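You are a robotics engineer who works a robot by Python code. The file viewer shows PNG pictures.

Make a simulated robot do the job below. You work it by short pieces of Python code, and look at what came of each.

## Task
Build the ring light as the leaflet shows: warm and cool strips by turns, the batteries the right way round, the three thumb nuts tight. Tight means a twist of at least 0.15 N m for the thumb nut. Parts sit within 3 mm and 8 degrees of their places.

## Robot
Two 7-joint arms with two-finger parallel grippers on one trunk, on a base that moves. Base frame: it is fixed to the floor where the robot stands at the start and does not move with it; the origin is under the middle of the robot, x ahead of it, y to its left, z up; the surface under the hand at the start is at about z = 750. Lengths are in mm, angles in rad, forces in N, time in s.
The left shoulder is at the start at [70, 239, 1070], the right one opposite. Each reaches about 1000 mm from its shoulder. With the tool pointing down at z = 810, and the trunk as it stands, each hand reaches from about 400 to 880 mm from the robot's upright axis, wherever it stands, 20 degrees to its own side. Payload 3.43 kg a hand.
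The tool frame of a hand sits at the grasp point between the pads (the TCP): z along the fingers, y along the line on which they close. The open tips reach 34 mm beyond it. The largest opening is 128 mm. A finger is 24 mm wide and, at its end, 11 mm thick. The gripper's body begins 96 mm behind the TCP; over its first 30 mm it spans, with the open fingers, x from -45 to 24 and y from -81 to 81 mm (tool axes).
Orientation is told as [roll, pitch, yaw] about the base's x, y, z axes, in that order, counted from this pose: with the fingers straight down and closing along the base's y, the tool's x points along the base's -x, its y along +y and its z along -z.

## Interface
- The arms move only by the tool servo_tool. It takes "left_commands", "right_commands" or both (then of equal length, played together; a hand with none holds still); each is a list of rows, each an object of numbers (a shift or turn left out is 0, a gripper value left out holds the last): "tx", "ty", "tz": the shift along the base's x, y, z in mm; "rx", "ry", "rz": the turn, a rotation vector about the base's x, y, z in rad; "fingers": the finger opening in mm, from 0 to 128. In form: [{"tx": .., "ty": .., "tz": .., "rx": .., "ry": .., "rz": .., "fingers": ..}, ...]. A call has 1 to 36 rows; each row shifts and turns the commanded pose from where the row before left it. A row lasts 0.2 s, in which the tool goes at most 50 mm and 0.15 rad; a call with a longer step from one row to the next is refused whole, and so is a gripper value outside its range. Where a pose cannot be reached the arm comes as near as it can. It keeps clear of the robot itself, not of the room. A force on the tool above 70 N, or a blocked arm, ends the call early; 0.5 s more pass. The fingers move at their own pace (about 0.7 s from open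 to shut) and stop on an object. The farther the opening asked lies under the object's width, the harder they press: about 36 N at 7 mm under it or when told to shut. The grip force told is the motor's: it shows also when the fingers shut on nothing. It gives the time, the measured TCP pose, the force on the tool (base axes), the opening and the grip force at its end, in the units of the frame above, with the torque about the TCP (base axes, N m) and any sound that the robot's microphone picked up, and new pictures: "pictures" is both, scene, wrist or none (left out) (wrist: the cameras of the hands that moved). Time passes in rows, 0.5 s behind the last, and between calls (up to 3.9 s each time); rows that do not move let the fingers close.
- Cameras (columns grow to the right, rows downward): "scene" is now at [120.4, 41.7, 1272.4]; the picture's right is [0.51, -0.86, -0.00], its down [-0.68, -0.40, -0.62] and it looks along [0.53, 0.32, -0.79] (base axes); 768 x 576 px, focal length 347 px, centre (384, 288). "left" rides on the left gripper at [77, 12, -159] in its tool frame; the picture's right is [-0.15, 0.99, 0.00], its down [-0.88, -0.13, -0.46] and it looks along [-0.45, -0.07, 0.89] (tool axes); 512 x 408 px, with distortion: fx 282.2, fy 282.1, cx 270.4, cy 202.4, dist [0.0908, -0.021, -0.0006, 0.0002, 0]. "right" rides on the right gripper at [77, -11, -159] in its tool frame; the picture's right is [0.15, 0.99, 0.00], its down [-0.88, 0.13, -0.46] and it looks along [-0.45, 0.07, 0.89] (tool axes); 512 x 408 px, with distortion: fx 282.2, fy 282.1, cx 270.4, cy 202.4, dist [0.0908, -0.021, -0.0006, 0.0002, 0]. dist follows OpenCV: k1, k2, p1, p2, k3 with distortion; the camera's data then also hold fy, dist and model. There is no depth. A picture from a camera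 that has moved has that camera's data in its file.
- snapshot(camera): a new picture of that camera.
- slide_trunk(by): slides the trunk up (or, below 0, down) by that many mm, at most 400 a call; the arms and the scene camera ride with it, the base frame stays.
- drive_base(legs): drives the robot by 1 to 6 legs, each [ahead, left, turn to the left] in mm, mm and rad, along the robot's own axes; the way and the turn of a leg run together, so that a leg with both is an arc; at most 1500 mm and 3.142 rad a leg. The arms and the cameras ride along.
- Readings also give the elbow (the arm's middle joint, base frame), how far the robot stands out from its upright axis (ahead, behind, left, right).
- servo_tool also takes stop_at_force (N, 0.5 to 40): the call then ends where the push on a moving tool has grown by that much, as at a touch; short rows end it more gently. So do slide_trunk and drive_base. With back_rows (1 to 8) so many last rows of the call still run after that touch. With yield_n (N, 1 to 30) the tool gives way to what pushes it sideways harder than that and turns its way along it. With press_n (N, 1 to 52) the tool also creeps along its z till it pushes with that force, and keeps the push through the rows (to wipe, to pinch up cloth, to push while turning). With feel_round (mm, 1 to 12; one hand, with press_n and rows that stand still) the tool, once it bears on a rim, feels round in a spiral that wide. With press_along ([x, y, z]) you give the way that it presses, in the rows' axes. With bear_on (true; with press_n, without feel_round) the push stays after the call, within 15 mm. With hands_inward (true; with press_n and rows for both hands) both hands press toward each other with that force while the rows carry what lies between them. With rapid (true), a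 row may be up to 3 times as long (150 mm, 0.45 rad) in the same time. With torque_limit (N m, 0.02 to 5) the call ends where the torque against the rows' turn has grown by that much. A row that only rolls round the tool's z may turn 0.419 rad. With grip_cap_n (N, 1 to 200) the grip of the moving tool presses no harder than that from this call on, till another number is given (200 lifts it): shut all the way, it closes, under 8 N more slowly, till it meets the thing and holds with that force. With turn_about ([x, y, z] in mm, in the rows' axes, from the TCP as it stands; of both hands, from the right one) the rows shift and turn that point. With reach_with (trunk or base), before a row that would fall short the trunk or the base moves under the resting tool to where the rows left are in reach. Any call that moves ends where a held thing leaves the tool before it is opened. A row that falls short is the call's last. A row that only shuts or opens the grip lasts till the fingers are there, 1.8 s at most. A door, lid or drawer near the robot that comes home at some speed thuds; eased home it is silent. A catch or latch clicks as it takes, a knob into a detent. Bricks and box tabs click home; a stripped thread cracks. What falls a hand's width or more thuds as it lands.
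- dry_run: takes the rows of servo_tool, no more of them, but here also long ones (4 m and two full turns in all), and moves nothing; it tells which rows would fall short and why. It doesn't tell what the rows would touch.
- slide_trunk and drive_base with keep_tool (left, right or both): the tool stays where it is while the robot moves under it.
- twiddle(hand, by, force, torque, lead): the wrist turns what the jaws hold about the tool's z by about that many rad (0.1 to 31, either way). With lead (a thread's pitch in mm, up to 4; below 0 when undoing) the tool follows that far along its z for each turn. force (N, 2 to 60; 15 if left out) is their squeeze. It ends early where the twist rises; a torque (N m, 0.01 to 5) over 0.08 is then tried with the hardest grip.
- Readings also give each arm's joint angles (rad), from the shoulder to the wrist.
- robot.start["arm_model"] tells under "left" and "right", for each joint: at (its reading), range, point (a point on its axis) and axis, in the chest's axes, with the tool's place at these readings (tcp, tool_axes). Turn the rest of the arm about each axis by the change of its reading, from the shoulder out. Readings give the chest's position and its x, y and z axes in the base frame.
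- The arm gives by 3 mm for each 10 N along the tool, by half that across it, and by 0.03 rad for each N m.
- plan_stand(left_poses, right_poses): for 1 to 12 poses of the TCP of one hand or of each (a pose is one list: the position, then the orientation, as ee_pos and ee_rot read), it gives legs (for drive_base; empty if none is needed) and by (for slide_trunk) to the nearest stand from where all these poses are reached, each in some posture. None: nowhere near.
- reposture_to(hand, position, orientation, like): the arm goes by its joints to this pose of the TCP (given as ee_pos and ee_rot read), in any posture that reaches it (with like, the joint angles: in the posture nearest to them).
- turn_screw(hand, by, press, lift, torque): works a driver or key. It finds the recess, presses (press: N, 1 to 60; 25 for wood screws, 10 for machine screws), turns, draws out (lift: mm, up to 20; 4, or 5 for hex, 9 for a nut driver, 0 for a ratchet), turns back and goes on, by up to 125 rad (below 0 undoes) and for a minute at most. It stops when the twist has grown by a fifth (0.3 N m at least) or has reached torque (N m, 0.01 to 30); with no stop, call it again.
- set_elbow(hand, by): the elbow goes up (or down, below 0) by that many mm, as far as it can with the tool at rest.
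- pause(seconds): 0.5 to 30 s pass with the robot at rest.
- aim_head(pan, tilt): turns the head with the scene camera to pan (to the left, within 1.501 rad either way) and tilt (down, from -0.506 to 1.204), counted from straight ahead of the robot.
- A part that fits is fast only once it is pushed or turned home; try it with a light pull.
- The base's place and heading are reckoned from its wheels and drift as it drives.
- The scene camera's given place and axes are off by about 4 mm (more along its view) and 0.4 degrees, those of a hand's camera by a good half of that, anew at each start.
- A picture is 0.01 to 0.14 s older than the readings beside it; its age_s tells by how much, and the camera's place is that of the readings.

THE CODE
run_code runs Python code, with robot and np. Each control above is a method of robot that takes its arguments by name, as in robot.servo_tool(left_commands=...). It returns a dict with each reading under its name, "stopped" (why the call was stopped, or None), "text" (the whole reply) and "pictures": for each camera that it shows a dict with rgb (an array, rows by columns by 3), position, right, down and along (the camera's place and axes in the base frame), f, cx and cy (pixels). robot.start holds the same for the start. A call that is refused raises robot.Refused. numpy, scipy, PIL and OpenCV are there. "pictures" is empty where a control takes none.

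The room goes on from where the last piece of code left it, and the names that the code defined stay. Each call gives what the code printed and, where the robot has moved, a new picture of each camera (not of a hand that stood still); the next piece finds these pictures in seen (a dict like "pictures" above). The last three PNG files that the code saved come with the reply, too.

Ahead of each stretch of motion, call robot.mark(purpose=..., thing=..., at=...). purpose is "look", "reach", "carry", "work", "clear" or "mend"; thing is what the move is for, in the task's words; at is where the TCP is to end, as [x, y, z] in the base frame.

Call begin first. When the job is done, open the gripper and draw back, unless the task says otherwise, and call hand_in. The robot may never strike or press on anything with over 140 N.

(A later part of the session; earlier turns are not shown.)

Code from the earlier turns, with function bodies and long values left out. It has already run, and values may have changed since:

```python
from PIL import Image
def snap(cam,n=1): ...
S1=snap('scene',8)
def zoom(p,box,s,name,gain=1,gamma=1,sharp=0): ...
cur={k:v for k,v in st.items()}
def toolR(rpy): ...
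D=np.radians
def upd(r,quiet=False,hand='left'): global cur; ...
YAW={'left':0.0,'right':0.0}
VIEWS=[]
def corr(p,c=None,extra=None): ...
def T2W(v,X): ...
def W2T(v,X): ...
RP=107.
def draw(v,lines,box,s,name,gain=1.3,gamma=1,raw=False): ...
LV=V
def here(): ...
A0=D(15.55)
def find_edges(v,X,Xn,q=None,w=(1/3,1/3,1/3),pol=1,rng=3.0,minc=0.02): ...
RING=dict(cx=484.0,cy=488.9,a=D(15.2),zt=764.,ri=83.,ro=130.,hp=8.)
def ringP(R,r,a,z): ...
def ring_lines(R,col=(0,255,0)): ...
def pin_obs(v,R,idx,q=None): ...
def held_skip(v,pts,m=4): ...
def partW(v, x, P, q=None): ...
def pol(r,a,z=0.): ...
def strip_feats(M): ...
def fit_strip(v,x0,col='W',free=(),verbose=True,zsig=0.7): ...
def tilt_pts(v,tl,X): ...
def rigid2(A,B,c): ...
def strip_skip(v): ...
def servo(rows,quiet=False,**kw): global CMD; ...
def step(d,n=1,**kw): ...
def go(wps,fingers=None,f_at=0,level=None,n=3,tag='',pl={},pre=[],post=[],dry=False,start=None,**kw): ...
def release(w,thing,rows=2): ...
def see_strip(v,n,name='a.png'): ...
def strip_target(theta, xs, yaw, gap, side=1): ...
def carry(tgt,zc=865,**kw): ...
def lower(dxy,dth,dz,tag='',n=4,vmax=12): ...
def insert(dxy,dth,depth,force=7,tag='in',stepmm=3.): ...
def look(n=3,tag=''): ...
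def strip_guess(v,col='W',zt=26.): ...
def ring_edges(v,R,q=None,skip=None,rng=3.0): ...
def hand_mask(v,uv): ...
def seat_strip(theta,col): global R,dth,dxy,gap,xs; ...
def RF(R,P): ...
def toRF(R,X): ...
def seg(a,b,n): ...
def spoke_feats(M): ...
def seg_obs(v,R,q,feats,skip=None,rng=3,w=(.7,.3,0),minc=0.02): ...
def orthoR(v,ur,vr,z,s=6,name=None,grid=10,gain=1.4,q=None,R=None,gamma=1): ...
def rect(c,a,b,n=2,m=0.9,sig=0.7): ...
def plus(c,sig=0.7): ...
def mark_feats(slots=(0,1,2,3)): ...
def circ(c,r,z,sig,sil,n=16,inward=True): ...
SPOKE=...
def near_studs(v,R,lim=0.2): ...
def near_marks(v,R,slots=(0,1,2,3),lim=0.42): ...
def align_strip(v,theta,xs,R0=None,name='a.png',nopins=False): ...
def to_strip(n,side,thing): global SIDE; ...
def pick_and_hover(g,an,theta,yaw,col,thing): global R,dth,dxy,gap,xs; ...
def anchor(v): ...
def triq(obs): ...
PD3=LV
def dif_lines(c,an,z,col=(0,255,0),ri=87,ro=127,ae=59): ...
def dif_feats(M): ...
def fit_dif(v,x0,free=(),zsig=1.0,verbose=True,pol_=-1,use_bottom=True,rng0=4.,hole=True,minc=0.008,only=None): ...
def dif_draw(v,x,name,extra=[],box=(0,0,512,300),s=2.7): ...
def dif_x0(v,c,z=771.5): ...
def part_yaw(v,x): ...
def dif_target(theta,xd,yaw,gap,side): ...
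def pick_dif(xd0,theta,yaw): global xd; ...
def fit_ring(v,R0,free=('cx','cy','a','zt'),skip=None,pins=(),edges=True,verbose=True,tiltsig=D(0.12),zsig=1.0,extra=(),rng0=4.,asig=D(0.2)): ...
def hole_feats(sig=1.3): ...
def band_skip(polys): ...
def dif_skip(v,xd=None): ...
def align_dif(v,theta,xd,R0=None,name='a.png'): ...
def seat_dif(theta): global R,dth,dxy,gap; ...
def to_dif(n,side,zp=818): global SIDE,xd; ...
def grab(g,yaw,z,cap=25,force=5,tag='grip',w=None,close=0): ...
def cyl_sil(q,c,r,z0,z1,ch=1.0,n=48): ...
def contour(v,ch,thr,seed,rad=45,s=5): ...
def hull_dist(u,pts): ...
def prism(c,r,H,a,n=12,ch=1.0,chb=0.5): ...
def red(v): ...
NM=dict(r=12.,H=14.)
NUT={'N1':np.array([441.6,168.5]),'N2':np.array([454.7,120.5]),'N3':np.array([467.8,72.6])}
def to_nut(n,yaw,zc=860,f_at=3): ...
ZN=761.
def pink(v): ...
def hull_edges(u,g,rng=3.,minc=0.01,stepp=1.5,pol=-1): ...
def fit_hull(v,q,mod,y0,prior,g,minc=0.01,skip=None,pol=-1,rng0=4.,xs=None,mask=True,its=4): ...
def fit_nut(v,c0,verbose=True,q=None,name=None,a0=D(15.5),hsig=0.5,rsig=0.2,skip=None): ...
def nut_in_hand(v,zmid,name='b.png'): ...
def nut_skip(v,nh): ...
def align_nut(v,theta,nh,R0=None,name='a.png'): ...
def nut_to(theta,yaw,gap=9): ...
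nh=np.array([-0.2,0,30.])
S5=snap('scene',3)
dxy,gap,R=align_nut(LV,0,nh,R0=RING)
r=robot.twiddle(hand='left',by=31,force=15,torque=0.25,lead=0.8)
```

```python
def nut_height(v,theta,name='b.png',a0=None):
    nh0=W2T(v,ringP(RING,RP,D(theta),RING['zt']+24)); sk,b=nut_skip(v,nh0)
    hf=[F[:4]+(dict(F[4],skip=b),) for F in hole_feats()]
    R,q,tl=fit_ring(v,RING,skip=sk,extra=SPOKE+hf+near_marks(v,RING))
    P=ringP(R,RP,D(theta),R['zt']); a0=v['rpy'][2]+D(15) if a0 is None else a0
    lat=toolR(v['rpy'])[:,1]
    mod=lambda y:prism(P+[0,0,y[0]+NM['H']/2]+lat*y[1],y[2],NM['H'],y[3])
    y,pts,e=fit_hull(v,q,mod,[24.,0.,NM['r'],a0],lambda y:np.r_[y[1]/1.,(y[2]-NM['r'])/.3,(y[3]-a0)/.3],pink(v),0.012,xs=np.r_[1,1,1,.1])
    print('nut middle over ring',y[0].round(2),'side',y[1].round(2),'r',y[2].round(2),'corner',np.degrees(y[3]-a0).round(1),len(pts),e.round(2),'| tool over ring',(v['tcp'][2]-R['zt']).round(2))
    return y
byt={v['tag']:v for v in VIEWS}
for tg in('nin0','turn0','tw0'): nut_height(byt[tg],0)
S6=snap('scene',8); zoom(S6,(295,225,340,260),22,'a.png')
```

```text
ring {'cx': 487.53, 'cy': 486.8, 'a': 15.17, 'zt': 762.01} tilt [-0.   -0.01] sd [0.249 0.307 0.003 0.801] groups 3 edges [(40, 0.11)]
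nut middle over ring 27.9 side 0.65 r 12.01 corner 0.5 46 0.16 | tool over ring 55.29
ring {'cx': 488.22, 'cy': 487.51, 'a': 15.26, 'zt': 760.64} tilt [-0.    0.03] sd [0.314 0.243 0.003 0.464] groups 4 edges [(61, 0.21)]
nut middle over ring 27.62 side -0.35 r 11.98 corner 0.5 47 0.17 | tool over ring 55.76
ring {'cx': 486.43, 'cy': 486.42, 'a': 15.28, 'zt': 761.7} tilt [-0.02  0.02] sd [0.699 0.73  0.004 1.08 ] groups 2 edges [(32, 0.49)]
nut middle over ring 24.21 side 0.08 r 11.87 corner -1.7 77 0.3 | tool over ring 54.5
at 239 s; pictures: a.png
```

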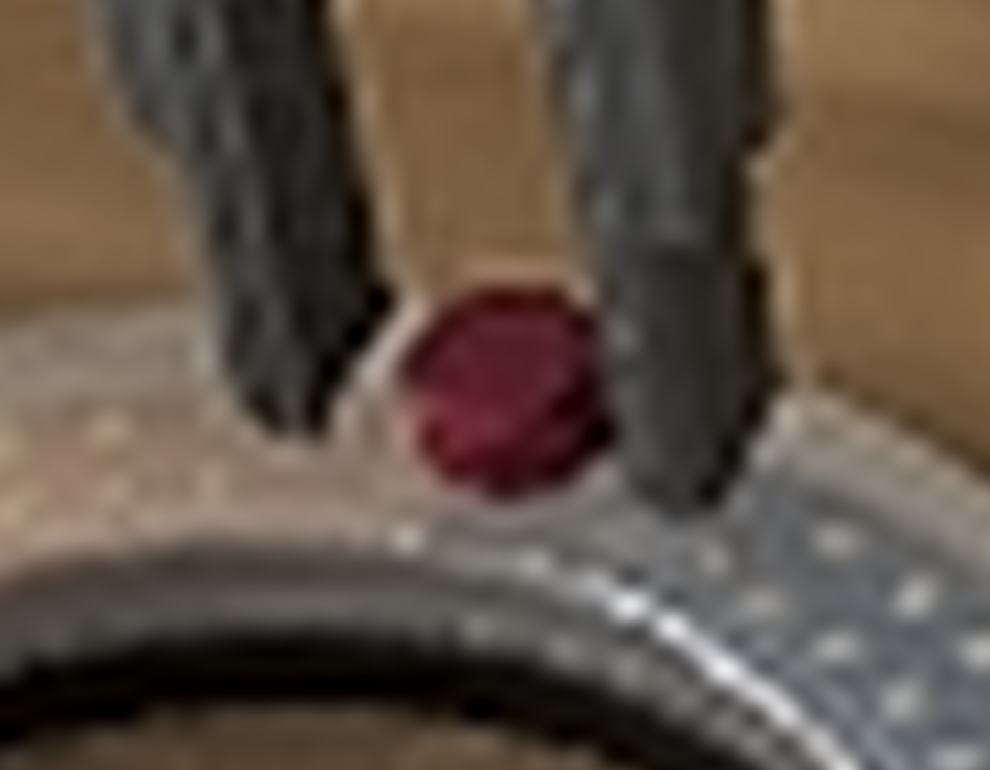

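```python
def tw(by=31,torque=0.25,off=-21):
    r=robot.twiddle(hand='left',by=by,force=15,torque=torque,lead=0.8); upd(r)
    YAW['left']=cur['left_joint angles'][6]+D(off); look(5,'tw'); return r
r=tw()
nut_height(LV,0)
```

```text
t 271.1 stop the twist at the wrist rose to the torque asked for | pos [590.  514.8 816. ] rot [ -0.4    0.29 -32.6 ] F [0.2, -0.1, 0.2] M [0.03, 0.01, -0.01] w 37.8 g 0.0 q [ 0.67  0.94 -0.59  1.48  1.07 -1.7  -0.3 ]
    fingers rolled: 3.787 | strokes: 4 | stopped: the twist at the wrist rose to the torque asked for
ring {'cx': 486.52, 'cy': 487.7, 'a': 14.87, 'zt': 761.76} tilt [-0.02 -0.  ] sd [0.181 0.25  0.002 0.439] groups 4 edges [(64, 0.2)]
nut middle over ring 22.02 side -0.26 r 12.0 corner -12.2 77 0.11 | tool over ring 54.24
at 271 s; pictures: scene, left
```

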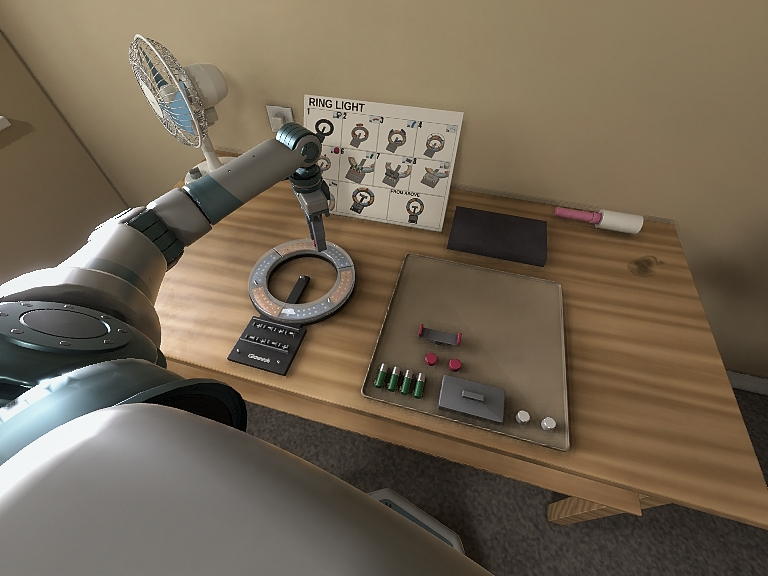

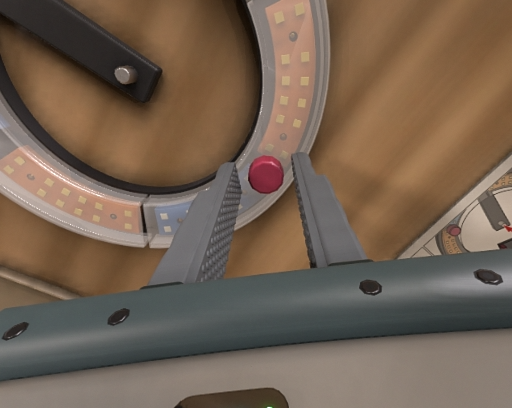

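```python
print(cur['left_elbow'])
def dif_nominal(R,col=(255,255,0),z=15.2):
    L=[]
    for th in(0,120,240):
        aa=D(th)+np.linspace(-1.035,1.035,40); o=ringP(R,127.2,aa,R['zt']+z);i=ringP(R,86.9,aa[::-1],R['zt']+z); L.append((np.r_[o,i,o[:1]],col))
    return L
draw(LV['q'],ring_lines(LV['R'])[2:]+dif_nominal(LV['R']),(0,0,350,270),3.9,'a.png',raw=True,gain=1.2)
S7=snap('scene',8)
a=zoom(S5,(215,230,365,385),4.5,None);b=zoom(S7,(215,230,365,385),4.5,None)
Image.fromarray(np.hstack([np.array(a),np.array(b)])).save('b.png')
```

```text
[260.3, 572.0, 1028.1]
at 271 s; pictures: a.png, b.png
```

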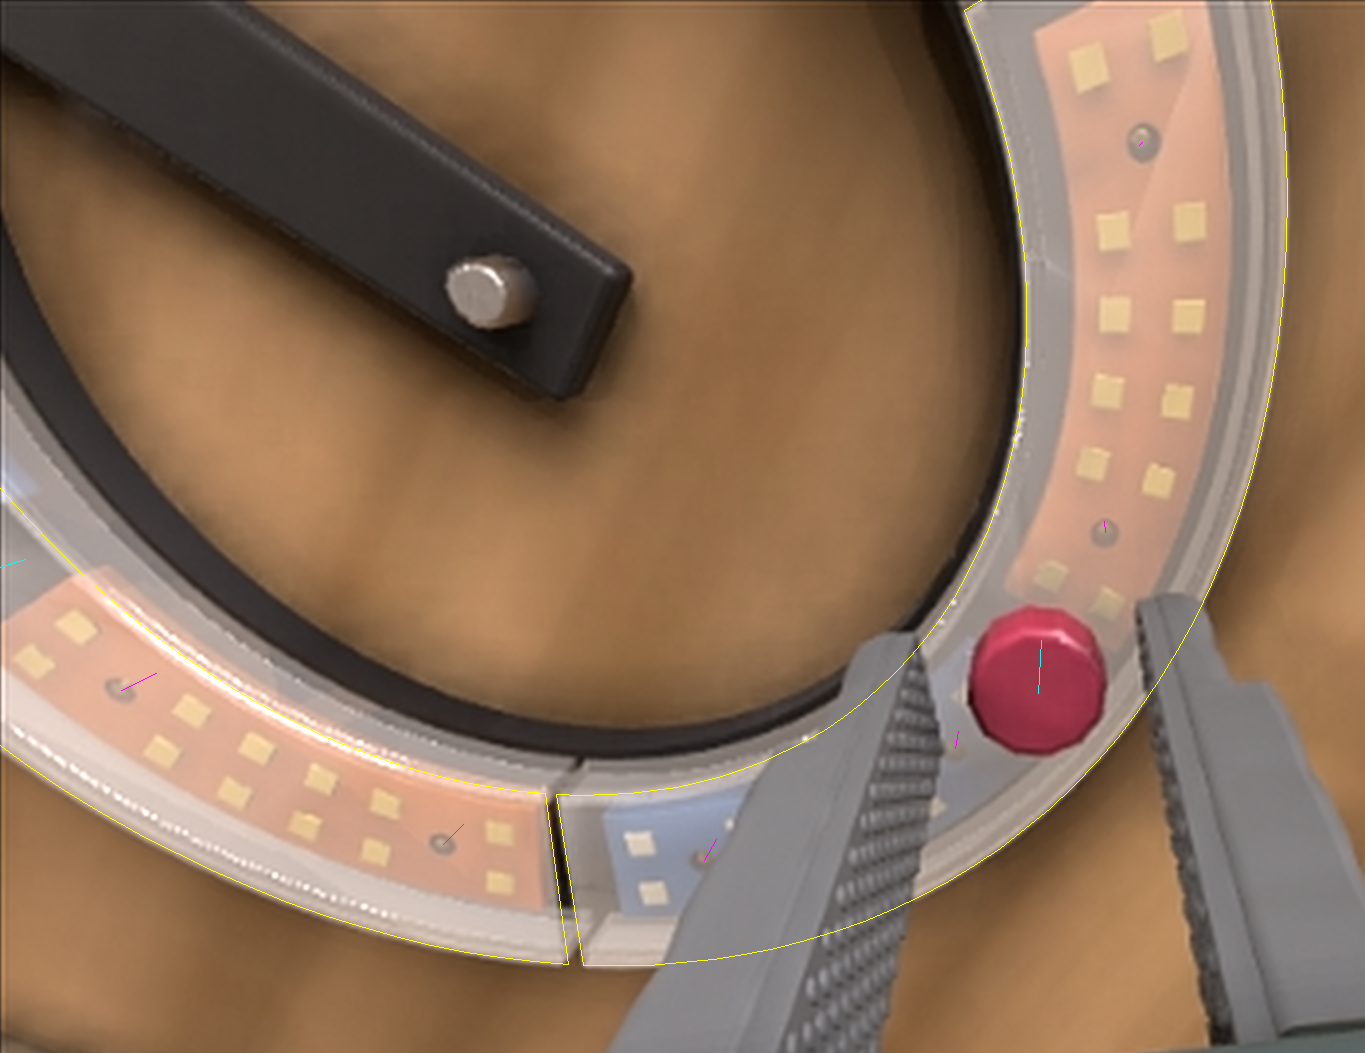

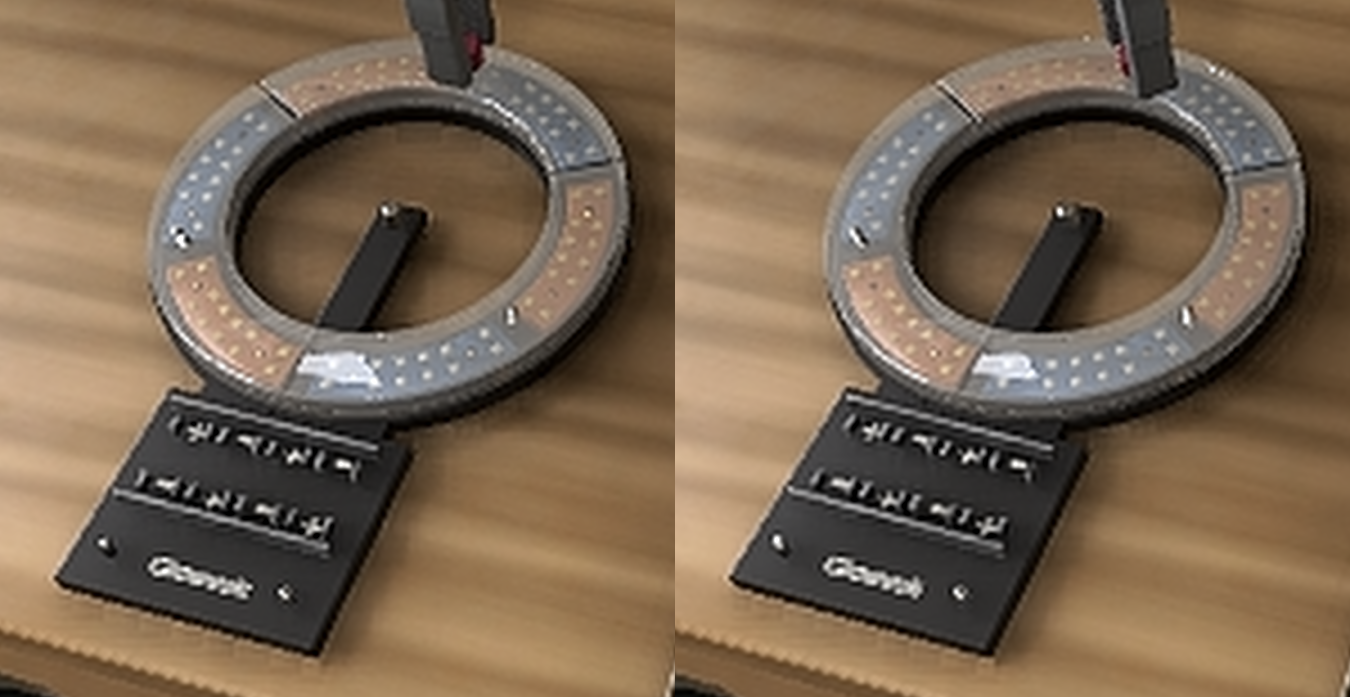

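```python
NUTS=[0]
def get_nut(n,yaw=0.5):
    global nh
    h=here(); g=NUT[n]; robot.mark(purpose='reach',thing='thumb nut',at=[g[0],g[1],790])
    go([[h[0],h[1],862,h[3]],[*g,862,D(yaw)],[*g,812,D(yaw)]],fingers=35,f_at=3,tag='pre'+n,pl=dict(acc=2.5),post=[dict(tz=0)],n=5)
    c,a=fit_nut(LV,[*g,ZN-0.3],name='c.png')
    if np.linalg.norm(c[:2]-here()[:2])>5: return False
    if not grab(c[:2],D(yaw),790.7,cap=20): return False
    nh=nut_in_hand(LV,30.); return True
NUT['N2']=NUT['N2']+[-0.4,0.4];NUT['N3']=NUT['N3']+[-0.4,0.4]
if get_nut('N2'):
    nut_to(120,110)
    n2=nut_in_hand(LV,30.); nh=(nh+n2)/2
    dxy,gap,R=align_nut(LV,120,nh)
```

```text
t 274.7 stop None | pos [457.4 119.9 812. ] rot [-0.23 -0.06  0.52] F [-1.0, -0.1, 0.1] M [-0.01, -0.01, 0.02] w 35.4 g 0.1 q [ 0.98  0.59 -1.35  2.13  1.09 -1.71  1.46]
    left joints allow a turn about the tool's z of: [4.712, -1.745]
  err [ 3.1 -1.   0. ] 0.02 rows 15 tilt [-0.23 -0.06]
nut [454.39 121.54 760.7 ] corner at 13.8 r,H [11.94 13.45] 70 0.16 tool [ 3.05  1.87 51.29]
t 276.1 stop None | pos [452.3 119.9 792.3] rot [-0.23 -0.06  0.52] F [-0.1, -0.4, -0.3] M [0.0, 0.0, 0.01] w 35.4 g 0.1 q [ 0.94  0.59 -1.37  2.11  1.04 -1.68  1.44]
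    left joints allow a turn about the tool's z of: [4.712, -1.745]
t 277.1 stop None | pos [451.8 120.4 791.9] rot [-0.11  0.23  0.57] F [-0.9, 0.1, -0.6] M [-0.02, 0.0, 0.0] w 24.1 g 18.0 q [ 0.94  0.59 -1.37  2.11  1.04 -1.68  1.44]
    left joints allow a turn about the tool's z of: [4.712, -1.745]
nut in hand [-1.64  0.05] 39 0.19
t 281.2 stop None | pos [409.6 565.6 831.5] rot [ -0.46  -0.11 109.72] F [-0.8, 0.4, -0.7] M [0.03, -0.01, 0.02] w 24.1 g 18.0 q [ 0.66  1.53 -1.07  1.94  1.38 -1.19  2.35]
    left joints allow a turn about the tool's z of: [5.236, -0.524]
  err [-0.47  2.41 -2.7 ] -0.28 rows 19 tilt [ 0.26 -0.39]
nut in hand [-1.78  0.  ] 45 0.2
ring {'cx': 485.73, 'cy': 486.84, 'a': 15.01, 'zt': 762.72} tilt [-0.03  0.04] sd [0.234 0.196 0.001 0.242] groups 22 edges [(120, 0.29)]
move [ 0.83 -4.86] nut bottom over stud top 5.78
at 281 s; pictures: scene, left, c.png, b.png, a.png
```

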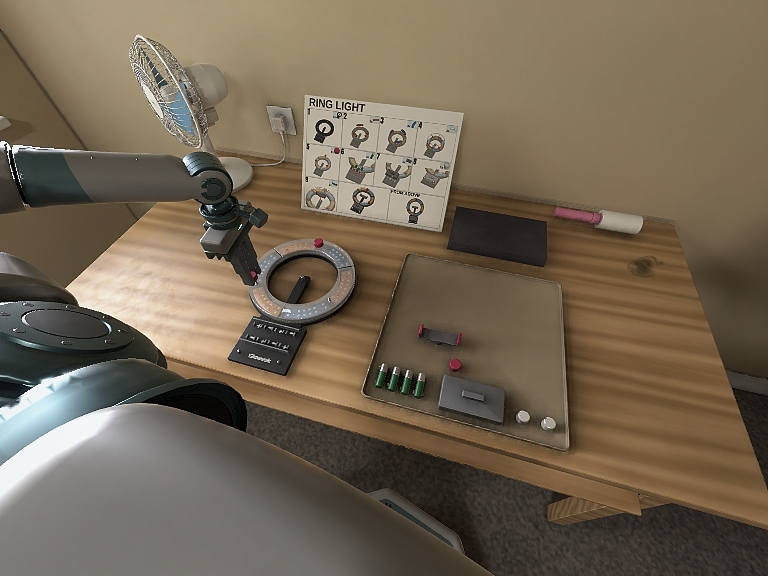

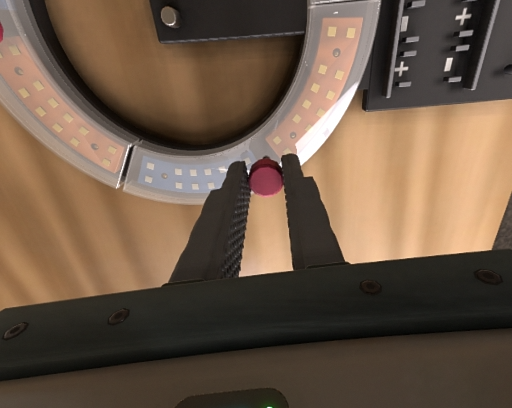

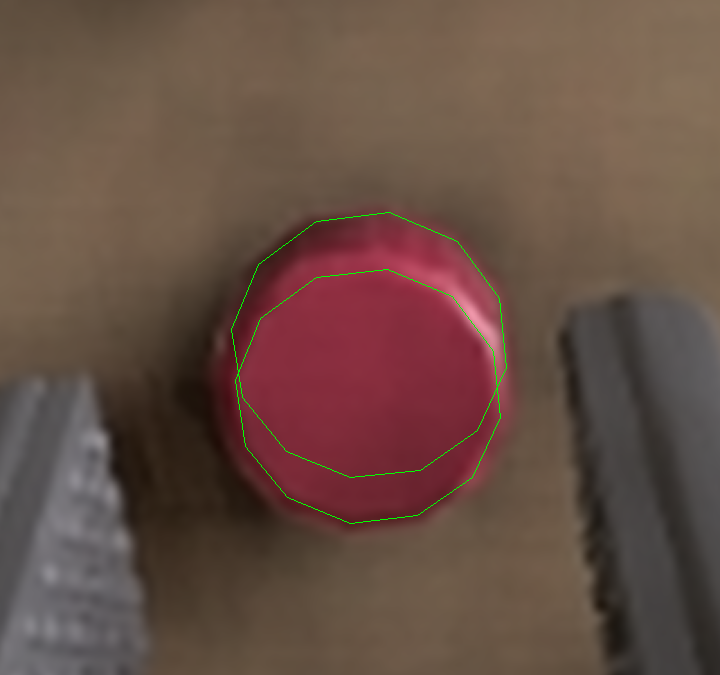

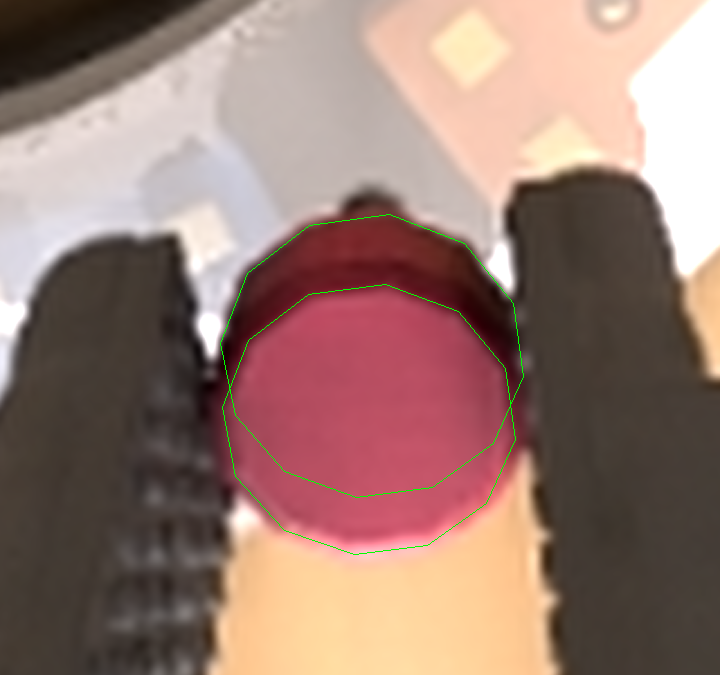

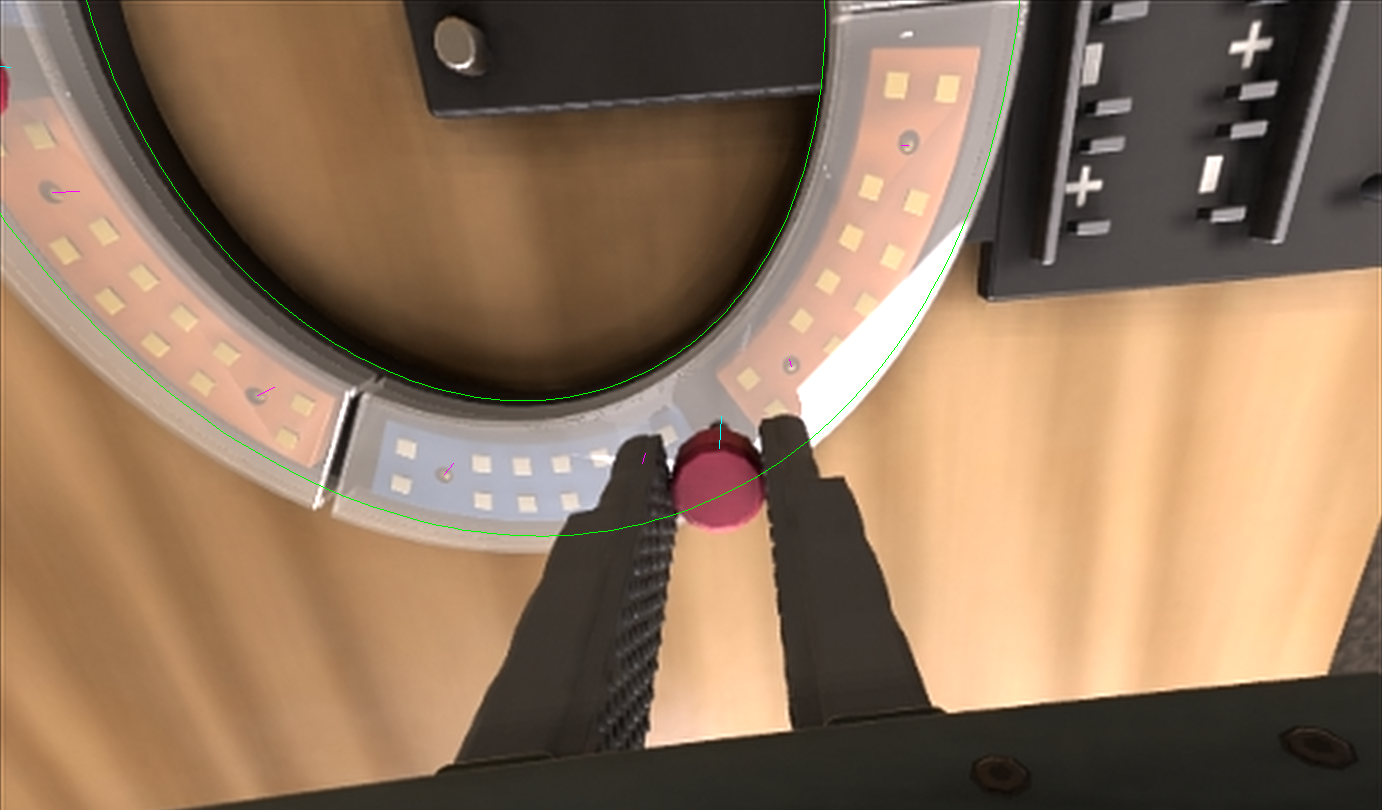

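```python
RING.update(a=D(15.0),cx=486.1,cy=487.8)
nh=np.array([-1.95,0,30.7])
dxy,gap,R=align_nut(LV,120,nh,name=None)
lower(dxy,0,-(gap-3.),'nlow120',n=5,vmax=6)
dxy,gap,R=align_nut(LV,120,nh,R0=R,name=None)
if np.linalg.norm(dxy)<2.0:
    insert(dxy*0.7,0,gap+14,force=4,tag='nin120',stepmm=2.)
    dxy,gap,R=align_nut(LV,120,nh,R0=R)
    nut_in_hand(LV,30.7)
```

```text
ring {'cx': 485.71, 'cy': 486.82, 'a': 15.0, 'zt': 762.72} tilt [-0.03  0.04] sd [0.234 0.195 0.001 0.242] groups 22 edges [(120, 0.3)]
move [ 0.88 -5.11] nut bottom over stud top 5.08
t 282.2 stop None | pos [411.8 560.4 828.8] rot [ -0.46  -0.11 109.72] F [0.5, -0.1, -0.3] M [0.02, 0.02, 0.0] w 24.1 g 17.4 q [ 0.66  1.52 -1.07  1.95  1.37 -1.2   2.37]
    left joints allow a turn about the tool's z of: [5.236, -0.524]
  err [ 1.32 -0.09 -0.62] 0.0 rows 4 tilt [ 0.26 -0.39]
ring {'cx': 486.91, 'cy': 487.61, 'a': 15.02, 'zt': 761.14} tilt [-0.03  0.01] sd [0.224 0.193 0.001 0.233] groups 22 edges [(121, 0.3)]
move [-0.17  0.86] nut bottom over stud top 3.96
t 284.5 stop stopped in row 9 (left hand): the force on the tool changed by as much as was asked; the commanded pose now lies on the row's line, as far along as the tool got | pos [410.5 562.4 819. ] rot [ -0.34  -0.11 109.84] F [-0.5, 0.0, -0.5] M [0.0, 0.04, 0.03] w 24.1 g 17.9 q [ 0.64  1.52 -1.08  1.93  1.35 -1.18  2.37]
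    left joints allow a turn about the tool's z of: [5.236, -0.524] | stopped in row 9 (left hand): the force on the tool changed by as much as was asked; the commanded pose now lies on the row's line, as far along as the tool got
ring {'cx': 486.09, 'cy': 488.1, 'a': 15.1, 'zt': 762.8} tilt [-0.01  0.06] sd [0.218 0.205 0.001 0.249] groups 21 edges [(105, 0.28)]
move [ 0.3  -0.75] nut bottom over stud top -7.5
nut in hand [-2.08 -0.07] 42 0.2
at 285 s; pictures: scene, left, a.png, b.png
```

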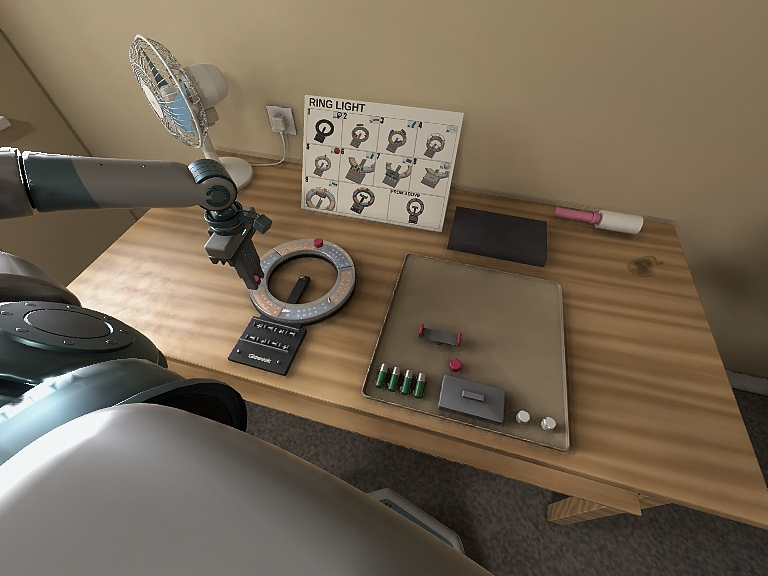

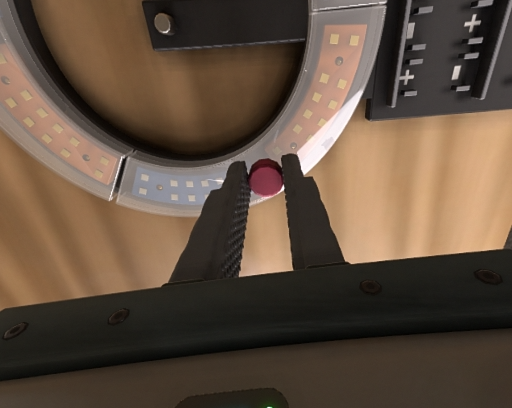

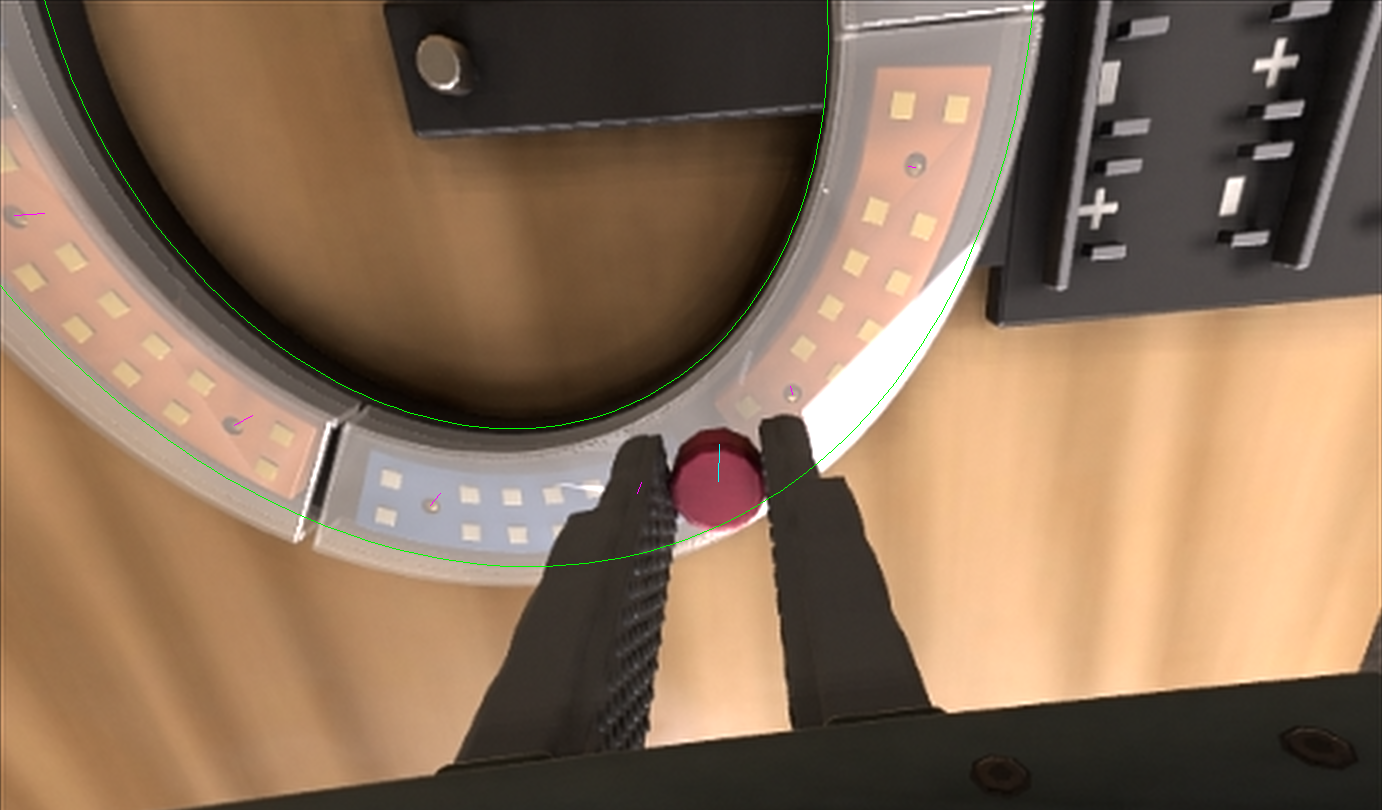

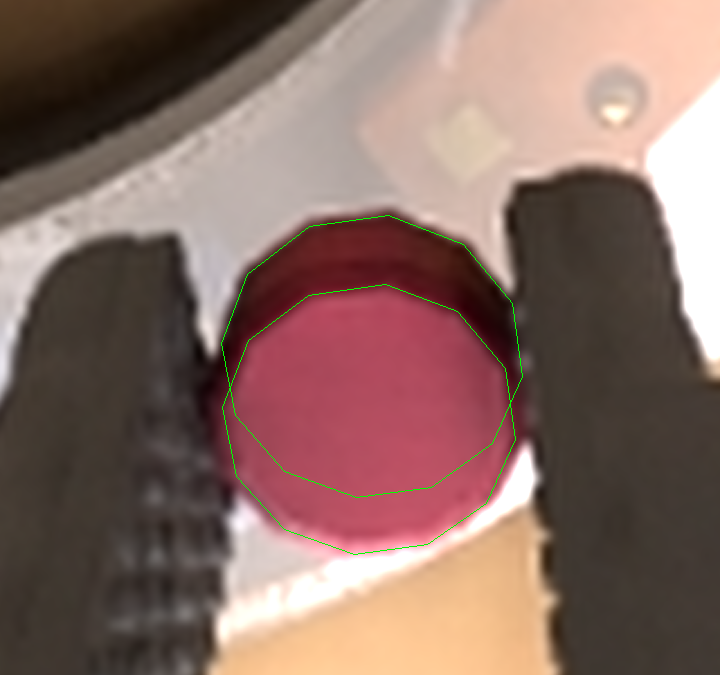

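```python
def axis_off(v,theta):
    R=v['R']; B=ringP(R,RP,D(theta),R['zt']+22); A=tilt_pts(v,v['tl'],T2W(v,[0,0,32.])); return (B-A)[:2]
def stroke(ang,**kw):
    n=int(np.ceil((abs(ang)-0.4)/0.4)); mid=(abs(ang)-0.4)/n
    return servo([dict(rz=-0.2)]+[dict(rz=-mid)]*n+[dict(rz=-0.2)],press_n=3,torque_limit=0.1,**kw)
def regrip(ang,d=(0,0)):
    n=int(np.ceil(abs(ang)/0.41))
    servo([dict(fingers=32)],quiet=True)
    servo([dict(rz=ang/n)]*n+[dict(tz=0),dict(fingers=0)],quiet=True,grip_cap_n=18)
o=axis_off(LV,120); print(o)
robot.mark(purpose='work',thing='thumb nut',at=[410.2,563.5,815])
servo([dict(fingers=30)],quiet=True); servo([dict(tx=o[0],ty=o[1],tz=-1.0),dict(tz=0)],quiet=True); servo([dict(fingers=0)]); look(3,'cent120')
nut_in_hand(LV,29.7); align_nut(LV,120,np.array([0,0,29.7]),name=None)
```

```text
[-0.33536659  1.1085895 ]
t 286.7 stop None | pos [410.4 561.2 817. ] rot [ -0.34  -0.06 109.66] F [0.6, 0.2, -0.1] M [0.0, 0.0, 0.0] w 24.3 g 17.0 q [ 0.64  1.51 -1.08  1.93  1.36 -1.18  2.37]
    left joints allow a turn about the tool's z of: [5.236, -0.524]
nut in hand [-1.64 -0.06] 42 0.2
ring {'cx': 485.98, 'cy': 486.44, 'a': 14.98, 'zt': 761.58} tilt [-0.03  0.08] sd [0.227 0.206 0.001 0.247] groups 21 edges [(105, 0.32)]
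move [-0.19  0.85] nut bottom over stud top -7.28
at 287 s; pictures: scene, b.png
```

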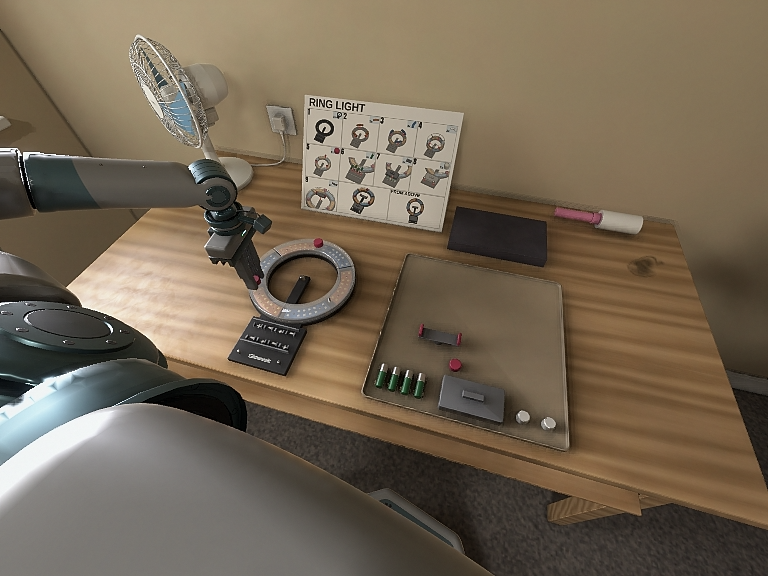

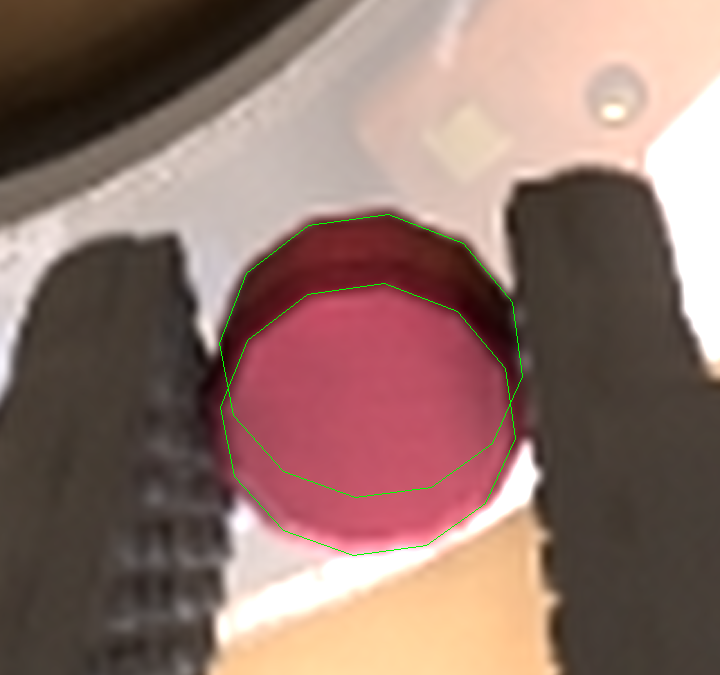

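```python
stroke(D(270)); look(3,'s1'); nut_height(LV,120); print(axis_off(LV,120))
regrip(D(270)); stroke(D(270)); look(3,'s2'); nut_height(LV,120); print(axis_off(LV,120))
```

```text
t 290.6 stop None | pos [410.4 564.  817.4] rot [  -0.46    0.29 -160.26] F [2.3, 3.9, 2.0] M [0.02, -0.18, 0.02] w 24.3 g 17.4 q [ 0.59  1.51 -1.02  1.93  1.35 -1.19 -2.35]
    left joints allow a turn about the tool's z of: [0.524, -5.236]
ring {'cx': 485.32, 'cy': 488.48, 'a': 15.02, 'zt': 762.2} tilt [-0.02 -0.  ] sd [0.181 0.247 0.001 0.402] groups 5 edges [(78, 0.2)]
nut middle over ring 27.33 side -0.02 r 11.97 corner -1.3 46 0.15 | tool over ring 55.2
[-0.83469917 -0.16530815]
t 299.2 stop None | pos [411.  563.4 815. ] rot [  -0.57    0.46 -160.03] F [2.3, 4.2, 3.1] M [0.11, -0.09, 0.0] w 23.5 g 16.5 q [ 0.46  1.5  -0.88  1.93  1.34 -1.2  -2.34]
    left joints allow a turn about the tool's z of: [0.524, -5.236]
ring {'cx': 485.7, 'cy': 487.95, 'a': 15.14, 'zt': 761.27} tilt [-0.06 -0.  ] sd [0.181 0.255 0.002 0.446] groups 5 edges [(75, 0.18)]
nut middle over ring 26.8 side 0.02 r 11.94 corner 0.1 45 0.23 | tool over ring 53.73
[-1.27973272 -0.32883712]
at 299 s; pictures: scene, left
```

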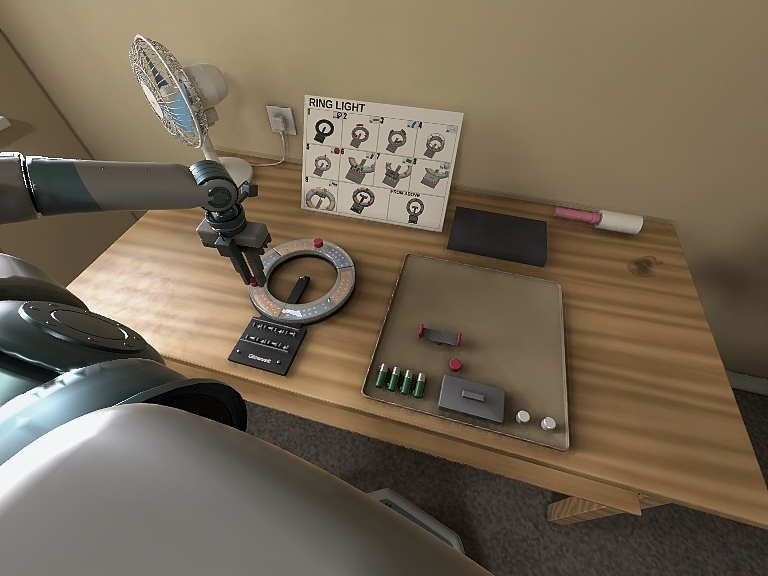

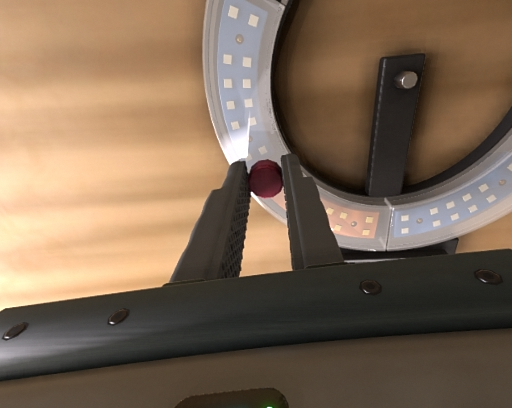

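```python
def regrip(ang,d=(0,0),up=1.0):
    n=int(np.ceil(abs(ang)/0.41))
    servo([dict(fingers=32)],quiet=True)
    servo([dict(tx=d[0],ty=d[1],tz=up)]+[dict(rz=ang/n)]*n+[dict(tz=0),dict(fingers=0)],quiet=True,grip_cap_n=18)
regrip(D(270),(-0.45,1.2),1.5); stroke(D(300)); look(3,'s3'); nut_height(LV,120); print(axis_off(LV,120))
regrip(D(300),(0,0),1.0); stroke(D(300)); look(3,'s4'); nut_height(LV,120); print(axis_off(LV,120))
```

```text
t 308.7 stop None | pos [411.5 562.4 813.8] rot [ -0.46   0.29 169.77] F [3.6, 1.3, 1.9] M [0.09, 0.02, 0.04] w 24.3 g 16.7 q [ 0.38  1.5  -0.8   1.93  1.34 -1.2  -2.88]
    left joints allow a turn about the tool's z of: [0.0, -5.76]
ring {'cx': 486.88, 'cy': 487.54, 'a': 15.24, 'zt': 761.63} tilt [-0.05  0.01] sd [0.222 0.277 0.002 0.411] groups 4 edges [(63, 0.22)]
nut middle over ring 25.75 side -0.04 r 11.89 corner 1.6 50 0.25 | tool over ring 52.17
[-0.79274837  0.29247944]
t 318.1 stop stopped in row 15 (left hand): the torque grew by the amount asked; the commanded pose is now the measured one | pos [408.7 562.8 812.8] rot [  -0.23    0.4  -170.45] F [0.8, 2.0, 0.3] M [-0.06, -0.04, -0.05] w 23.4 g 16.1 q [ 0.31  1.49 -0.73  1.93  1.34 -1.2  -2.53]
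    left joints allow a turn about the tool's z of: [0.349, -5.411] | stopped in row 15 (left hand): the torque grew by the amount asked; the commanded pose is now the measured one
ring {'cx': 485.08, 'cy': 488.07, 'a': 15.49, 'zt': 761.36} tilt [-0.05  0.  ] sd [0.219 0.268 0.002 0.457] groups 4 edges [(60, 0.21)]
nut middle over ring 25.62 side 0.03 r 11.98 corner -0.2 46 0.2 | tool over ring 51.44
[-0.12326483  0.1412057 ]
at 318 s; pictures: scene, left
```

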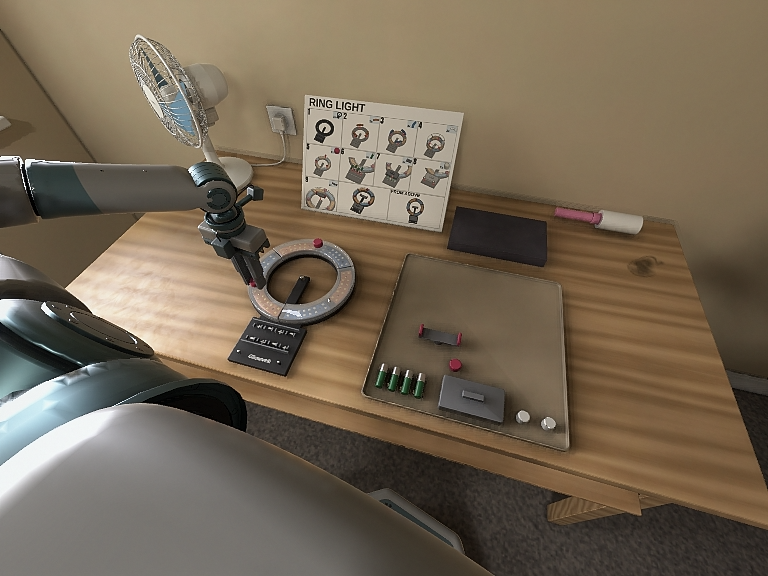

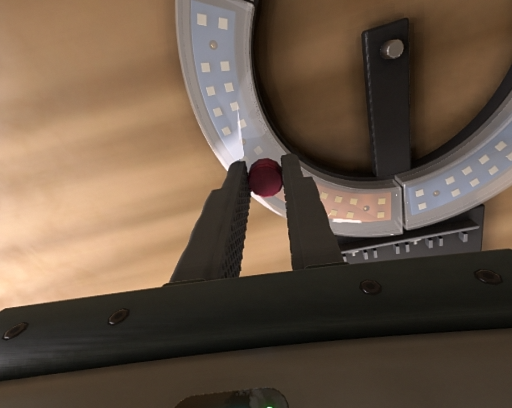

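```python
servo([dict(fingers=32)],quiet=True); servo([dict(tz=3.)],quiet=True)
r=tw(by=12,off=-26)
nut_height(LV,120)
draw(LV['q'],ring_lines(LV['R'])[2:]+dif_nominal(LV['R']),(0,0,512,300),2.7,'a.png',raw=True,gain=1.2)
```

```text
t 360.1 stop the twist at the wrist rose to the torque asked for | pos [409.  561.7 816.1] rot [  -0.17   -0.57 -106.28] F [-0.1, 0.8, 0.1] M [0.01, 0.01, -0.03] w 37.7 g 0.0 q [ 0.24  1.49 -0.64  1.92  1.35 -1.22 -1.43]
    fingers rolled: 5.341 | strokes: 5 | stopped: the twist at the wrist rose to the torque asked for
ring {'cx': 485.43, 'cy': 487.12, 'a': 15.44, 'zt': 762.58} tilt [0.01 0.02] sd [0.224 0.199 0.002 0.397] groups 6 edges [(85, 0.2)]
nut middle over ring 22.8 side -0.69 r 11.83 corner -1.9 71 0.18 | tool over ring 53.52
at 360 s; pictures: scene, left, a.png
```

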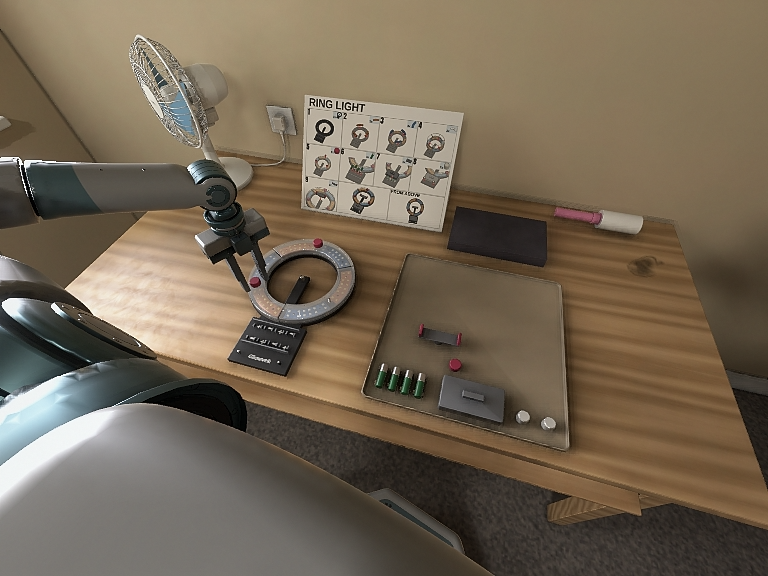

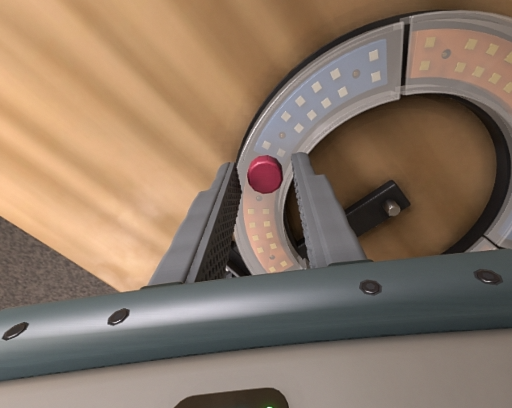

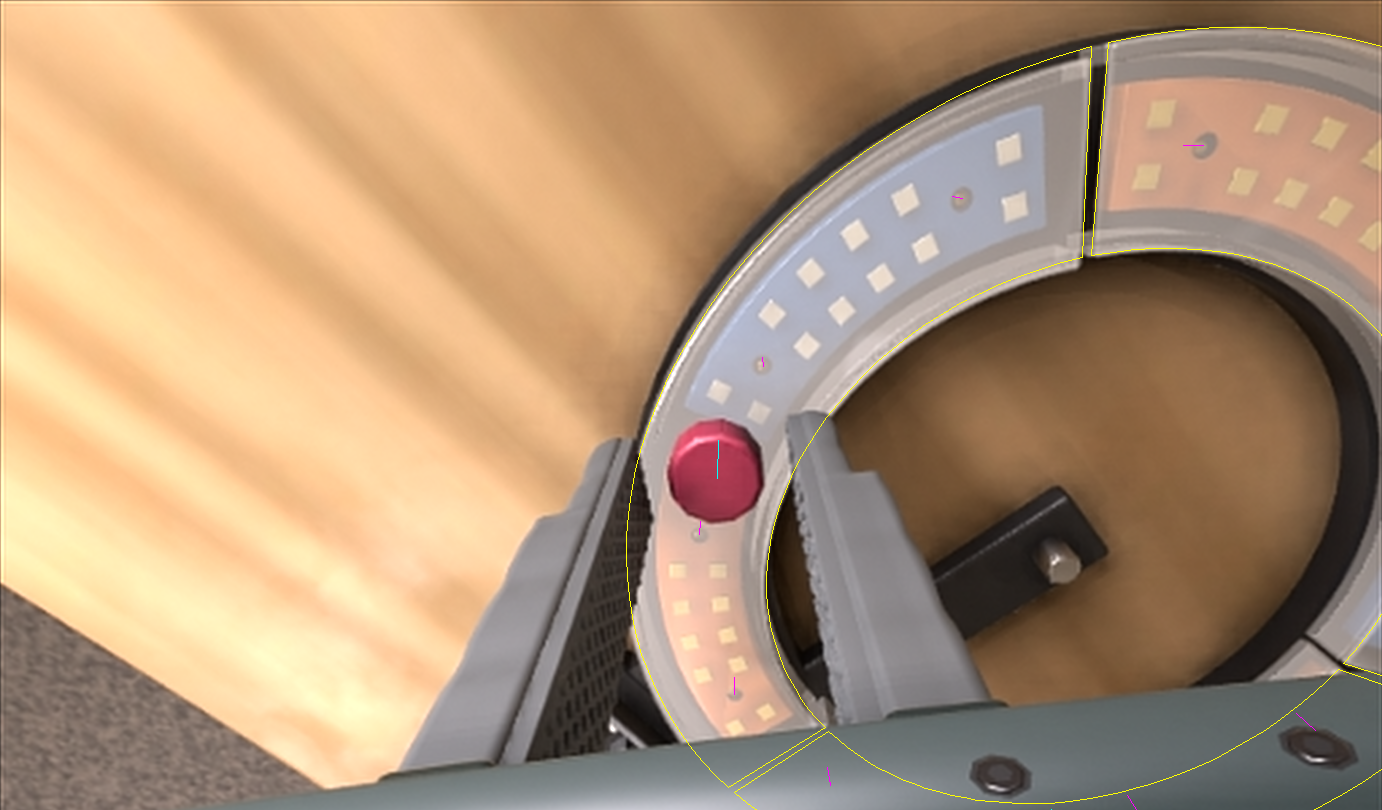

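```python
RING.update(a=D(15.4),cx=485.5,cy=487.7)
TRAY=dict(cx=0,cy=0,a=A0,zt=754.)
byt={v['tag']:v for v in VIEWS}
PN2=byt['preN2']
orthoR(PN2,(360,560),(-110,140),20,4.6,'a.png',q=corr(PN2),R=TRAY,gain=1.2)
orthoR(PD3,(360,560),(-110,140),20,4.6,'b.png',q=corr(PD3),R=TRAY,gain=1.2)
orthoR(S1,(360,560),(-110,140),20,4.6,'c.png',q=S1['q'],R=TRAY,gain=1.3)
```

```text
at 360 s; pictures: a.png, b.png, c.png
```

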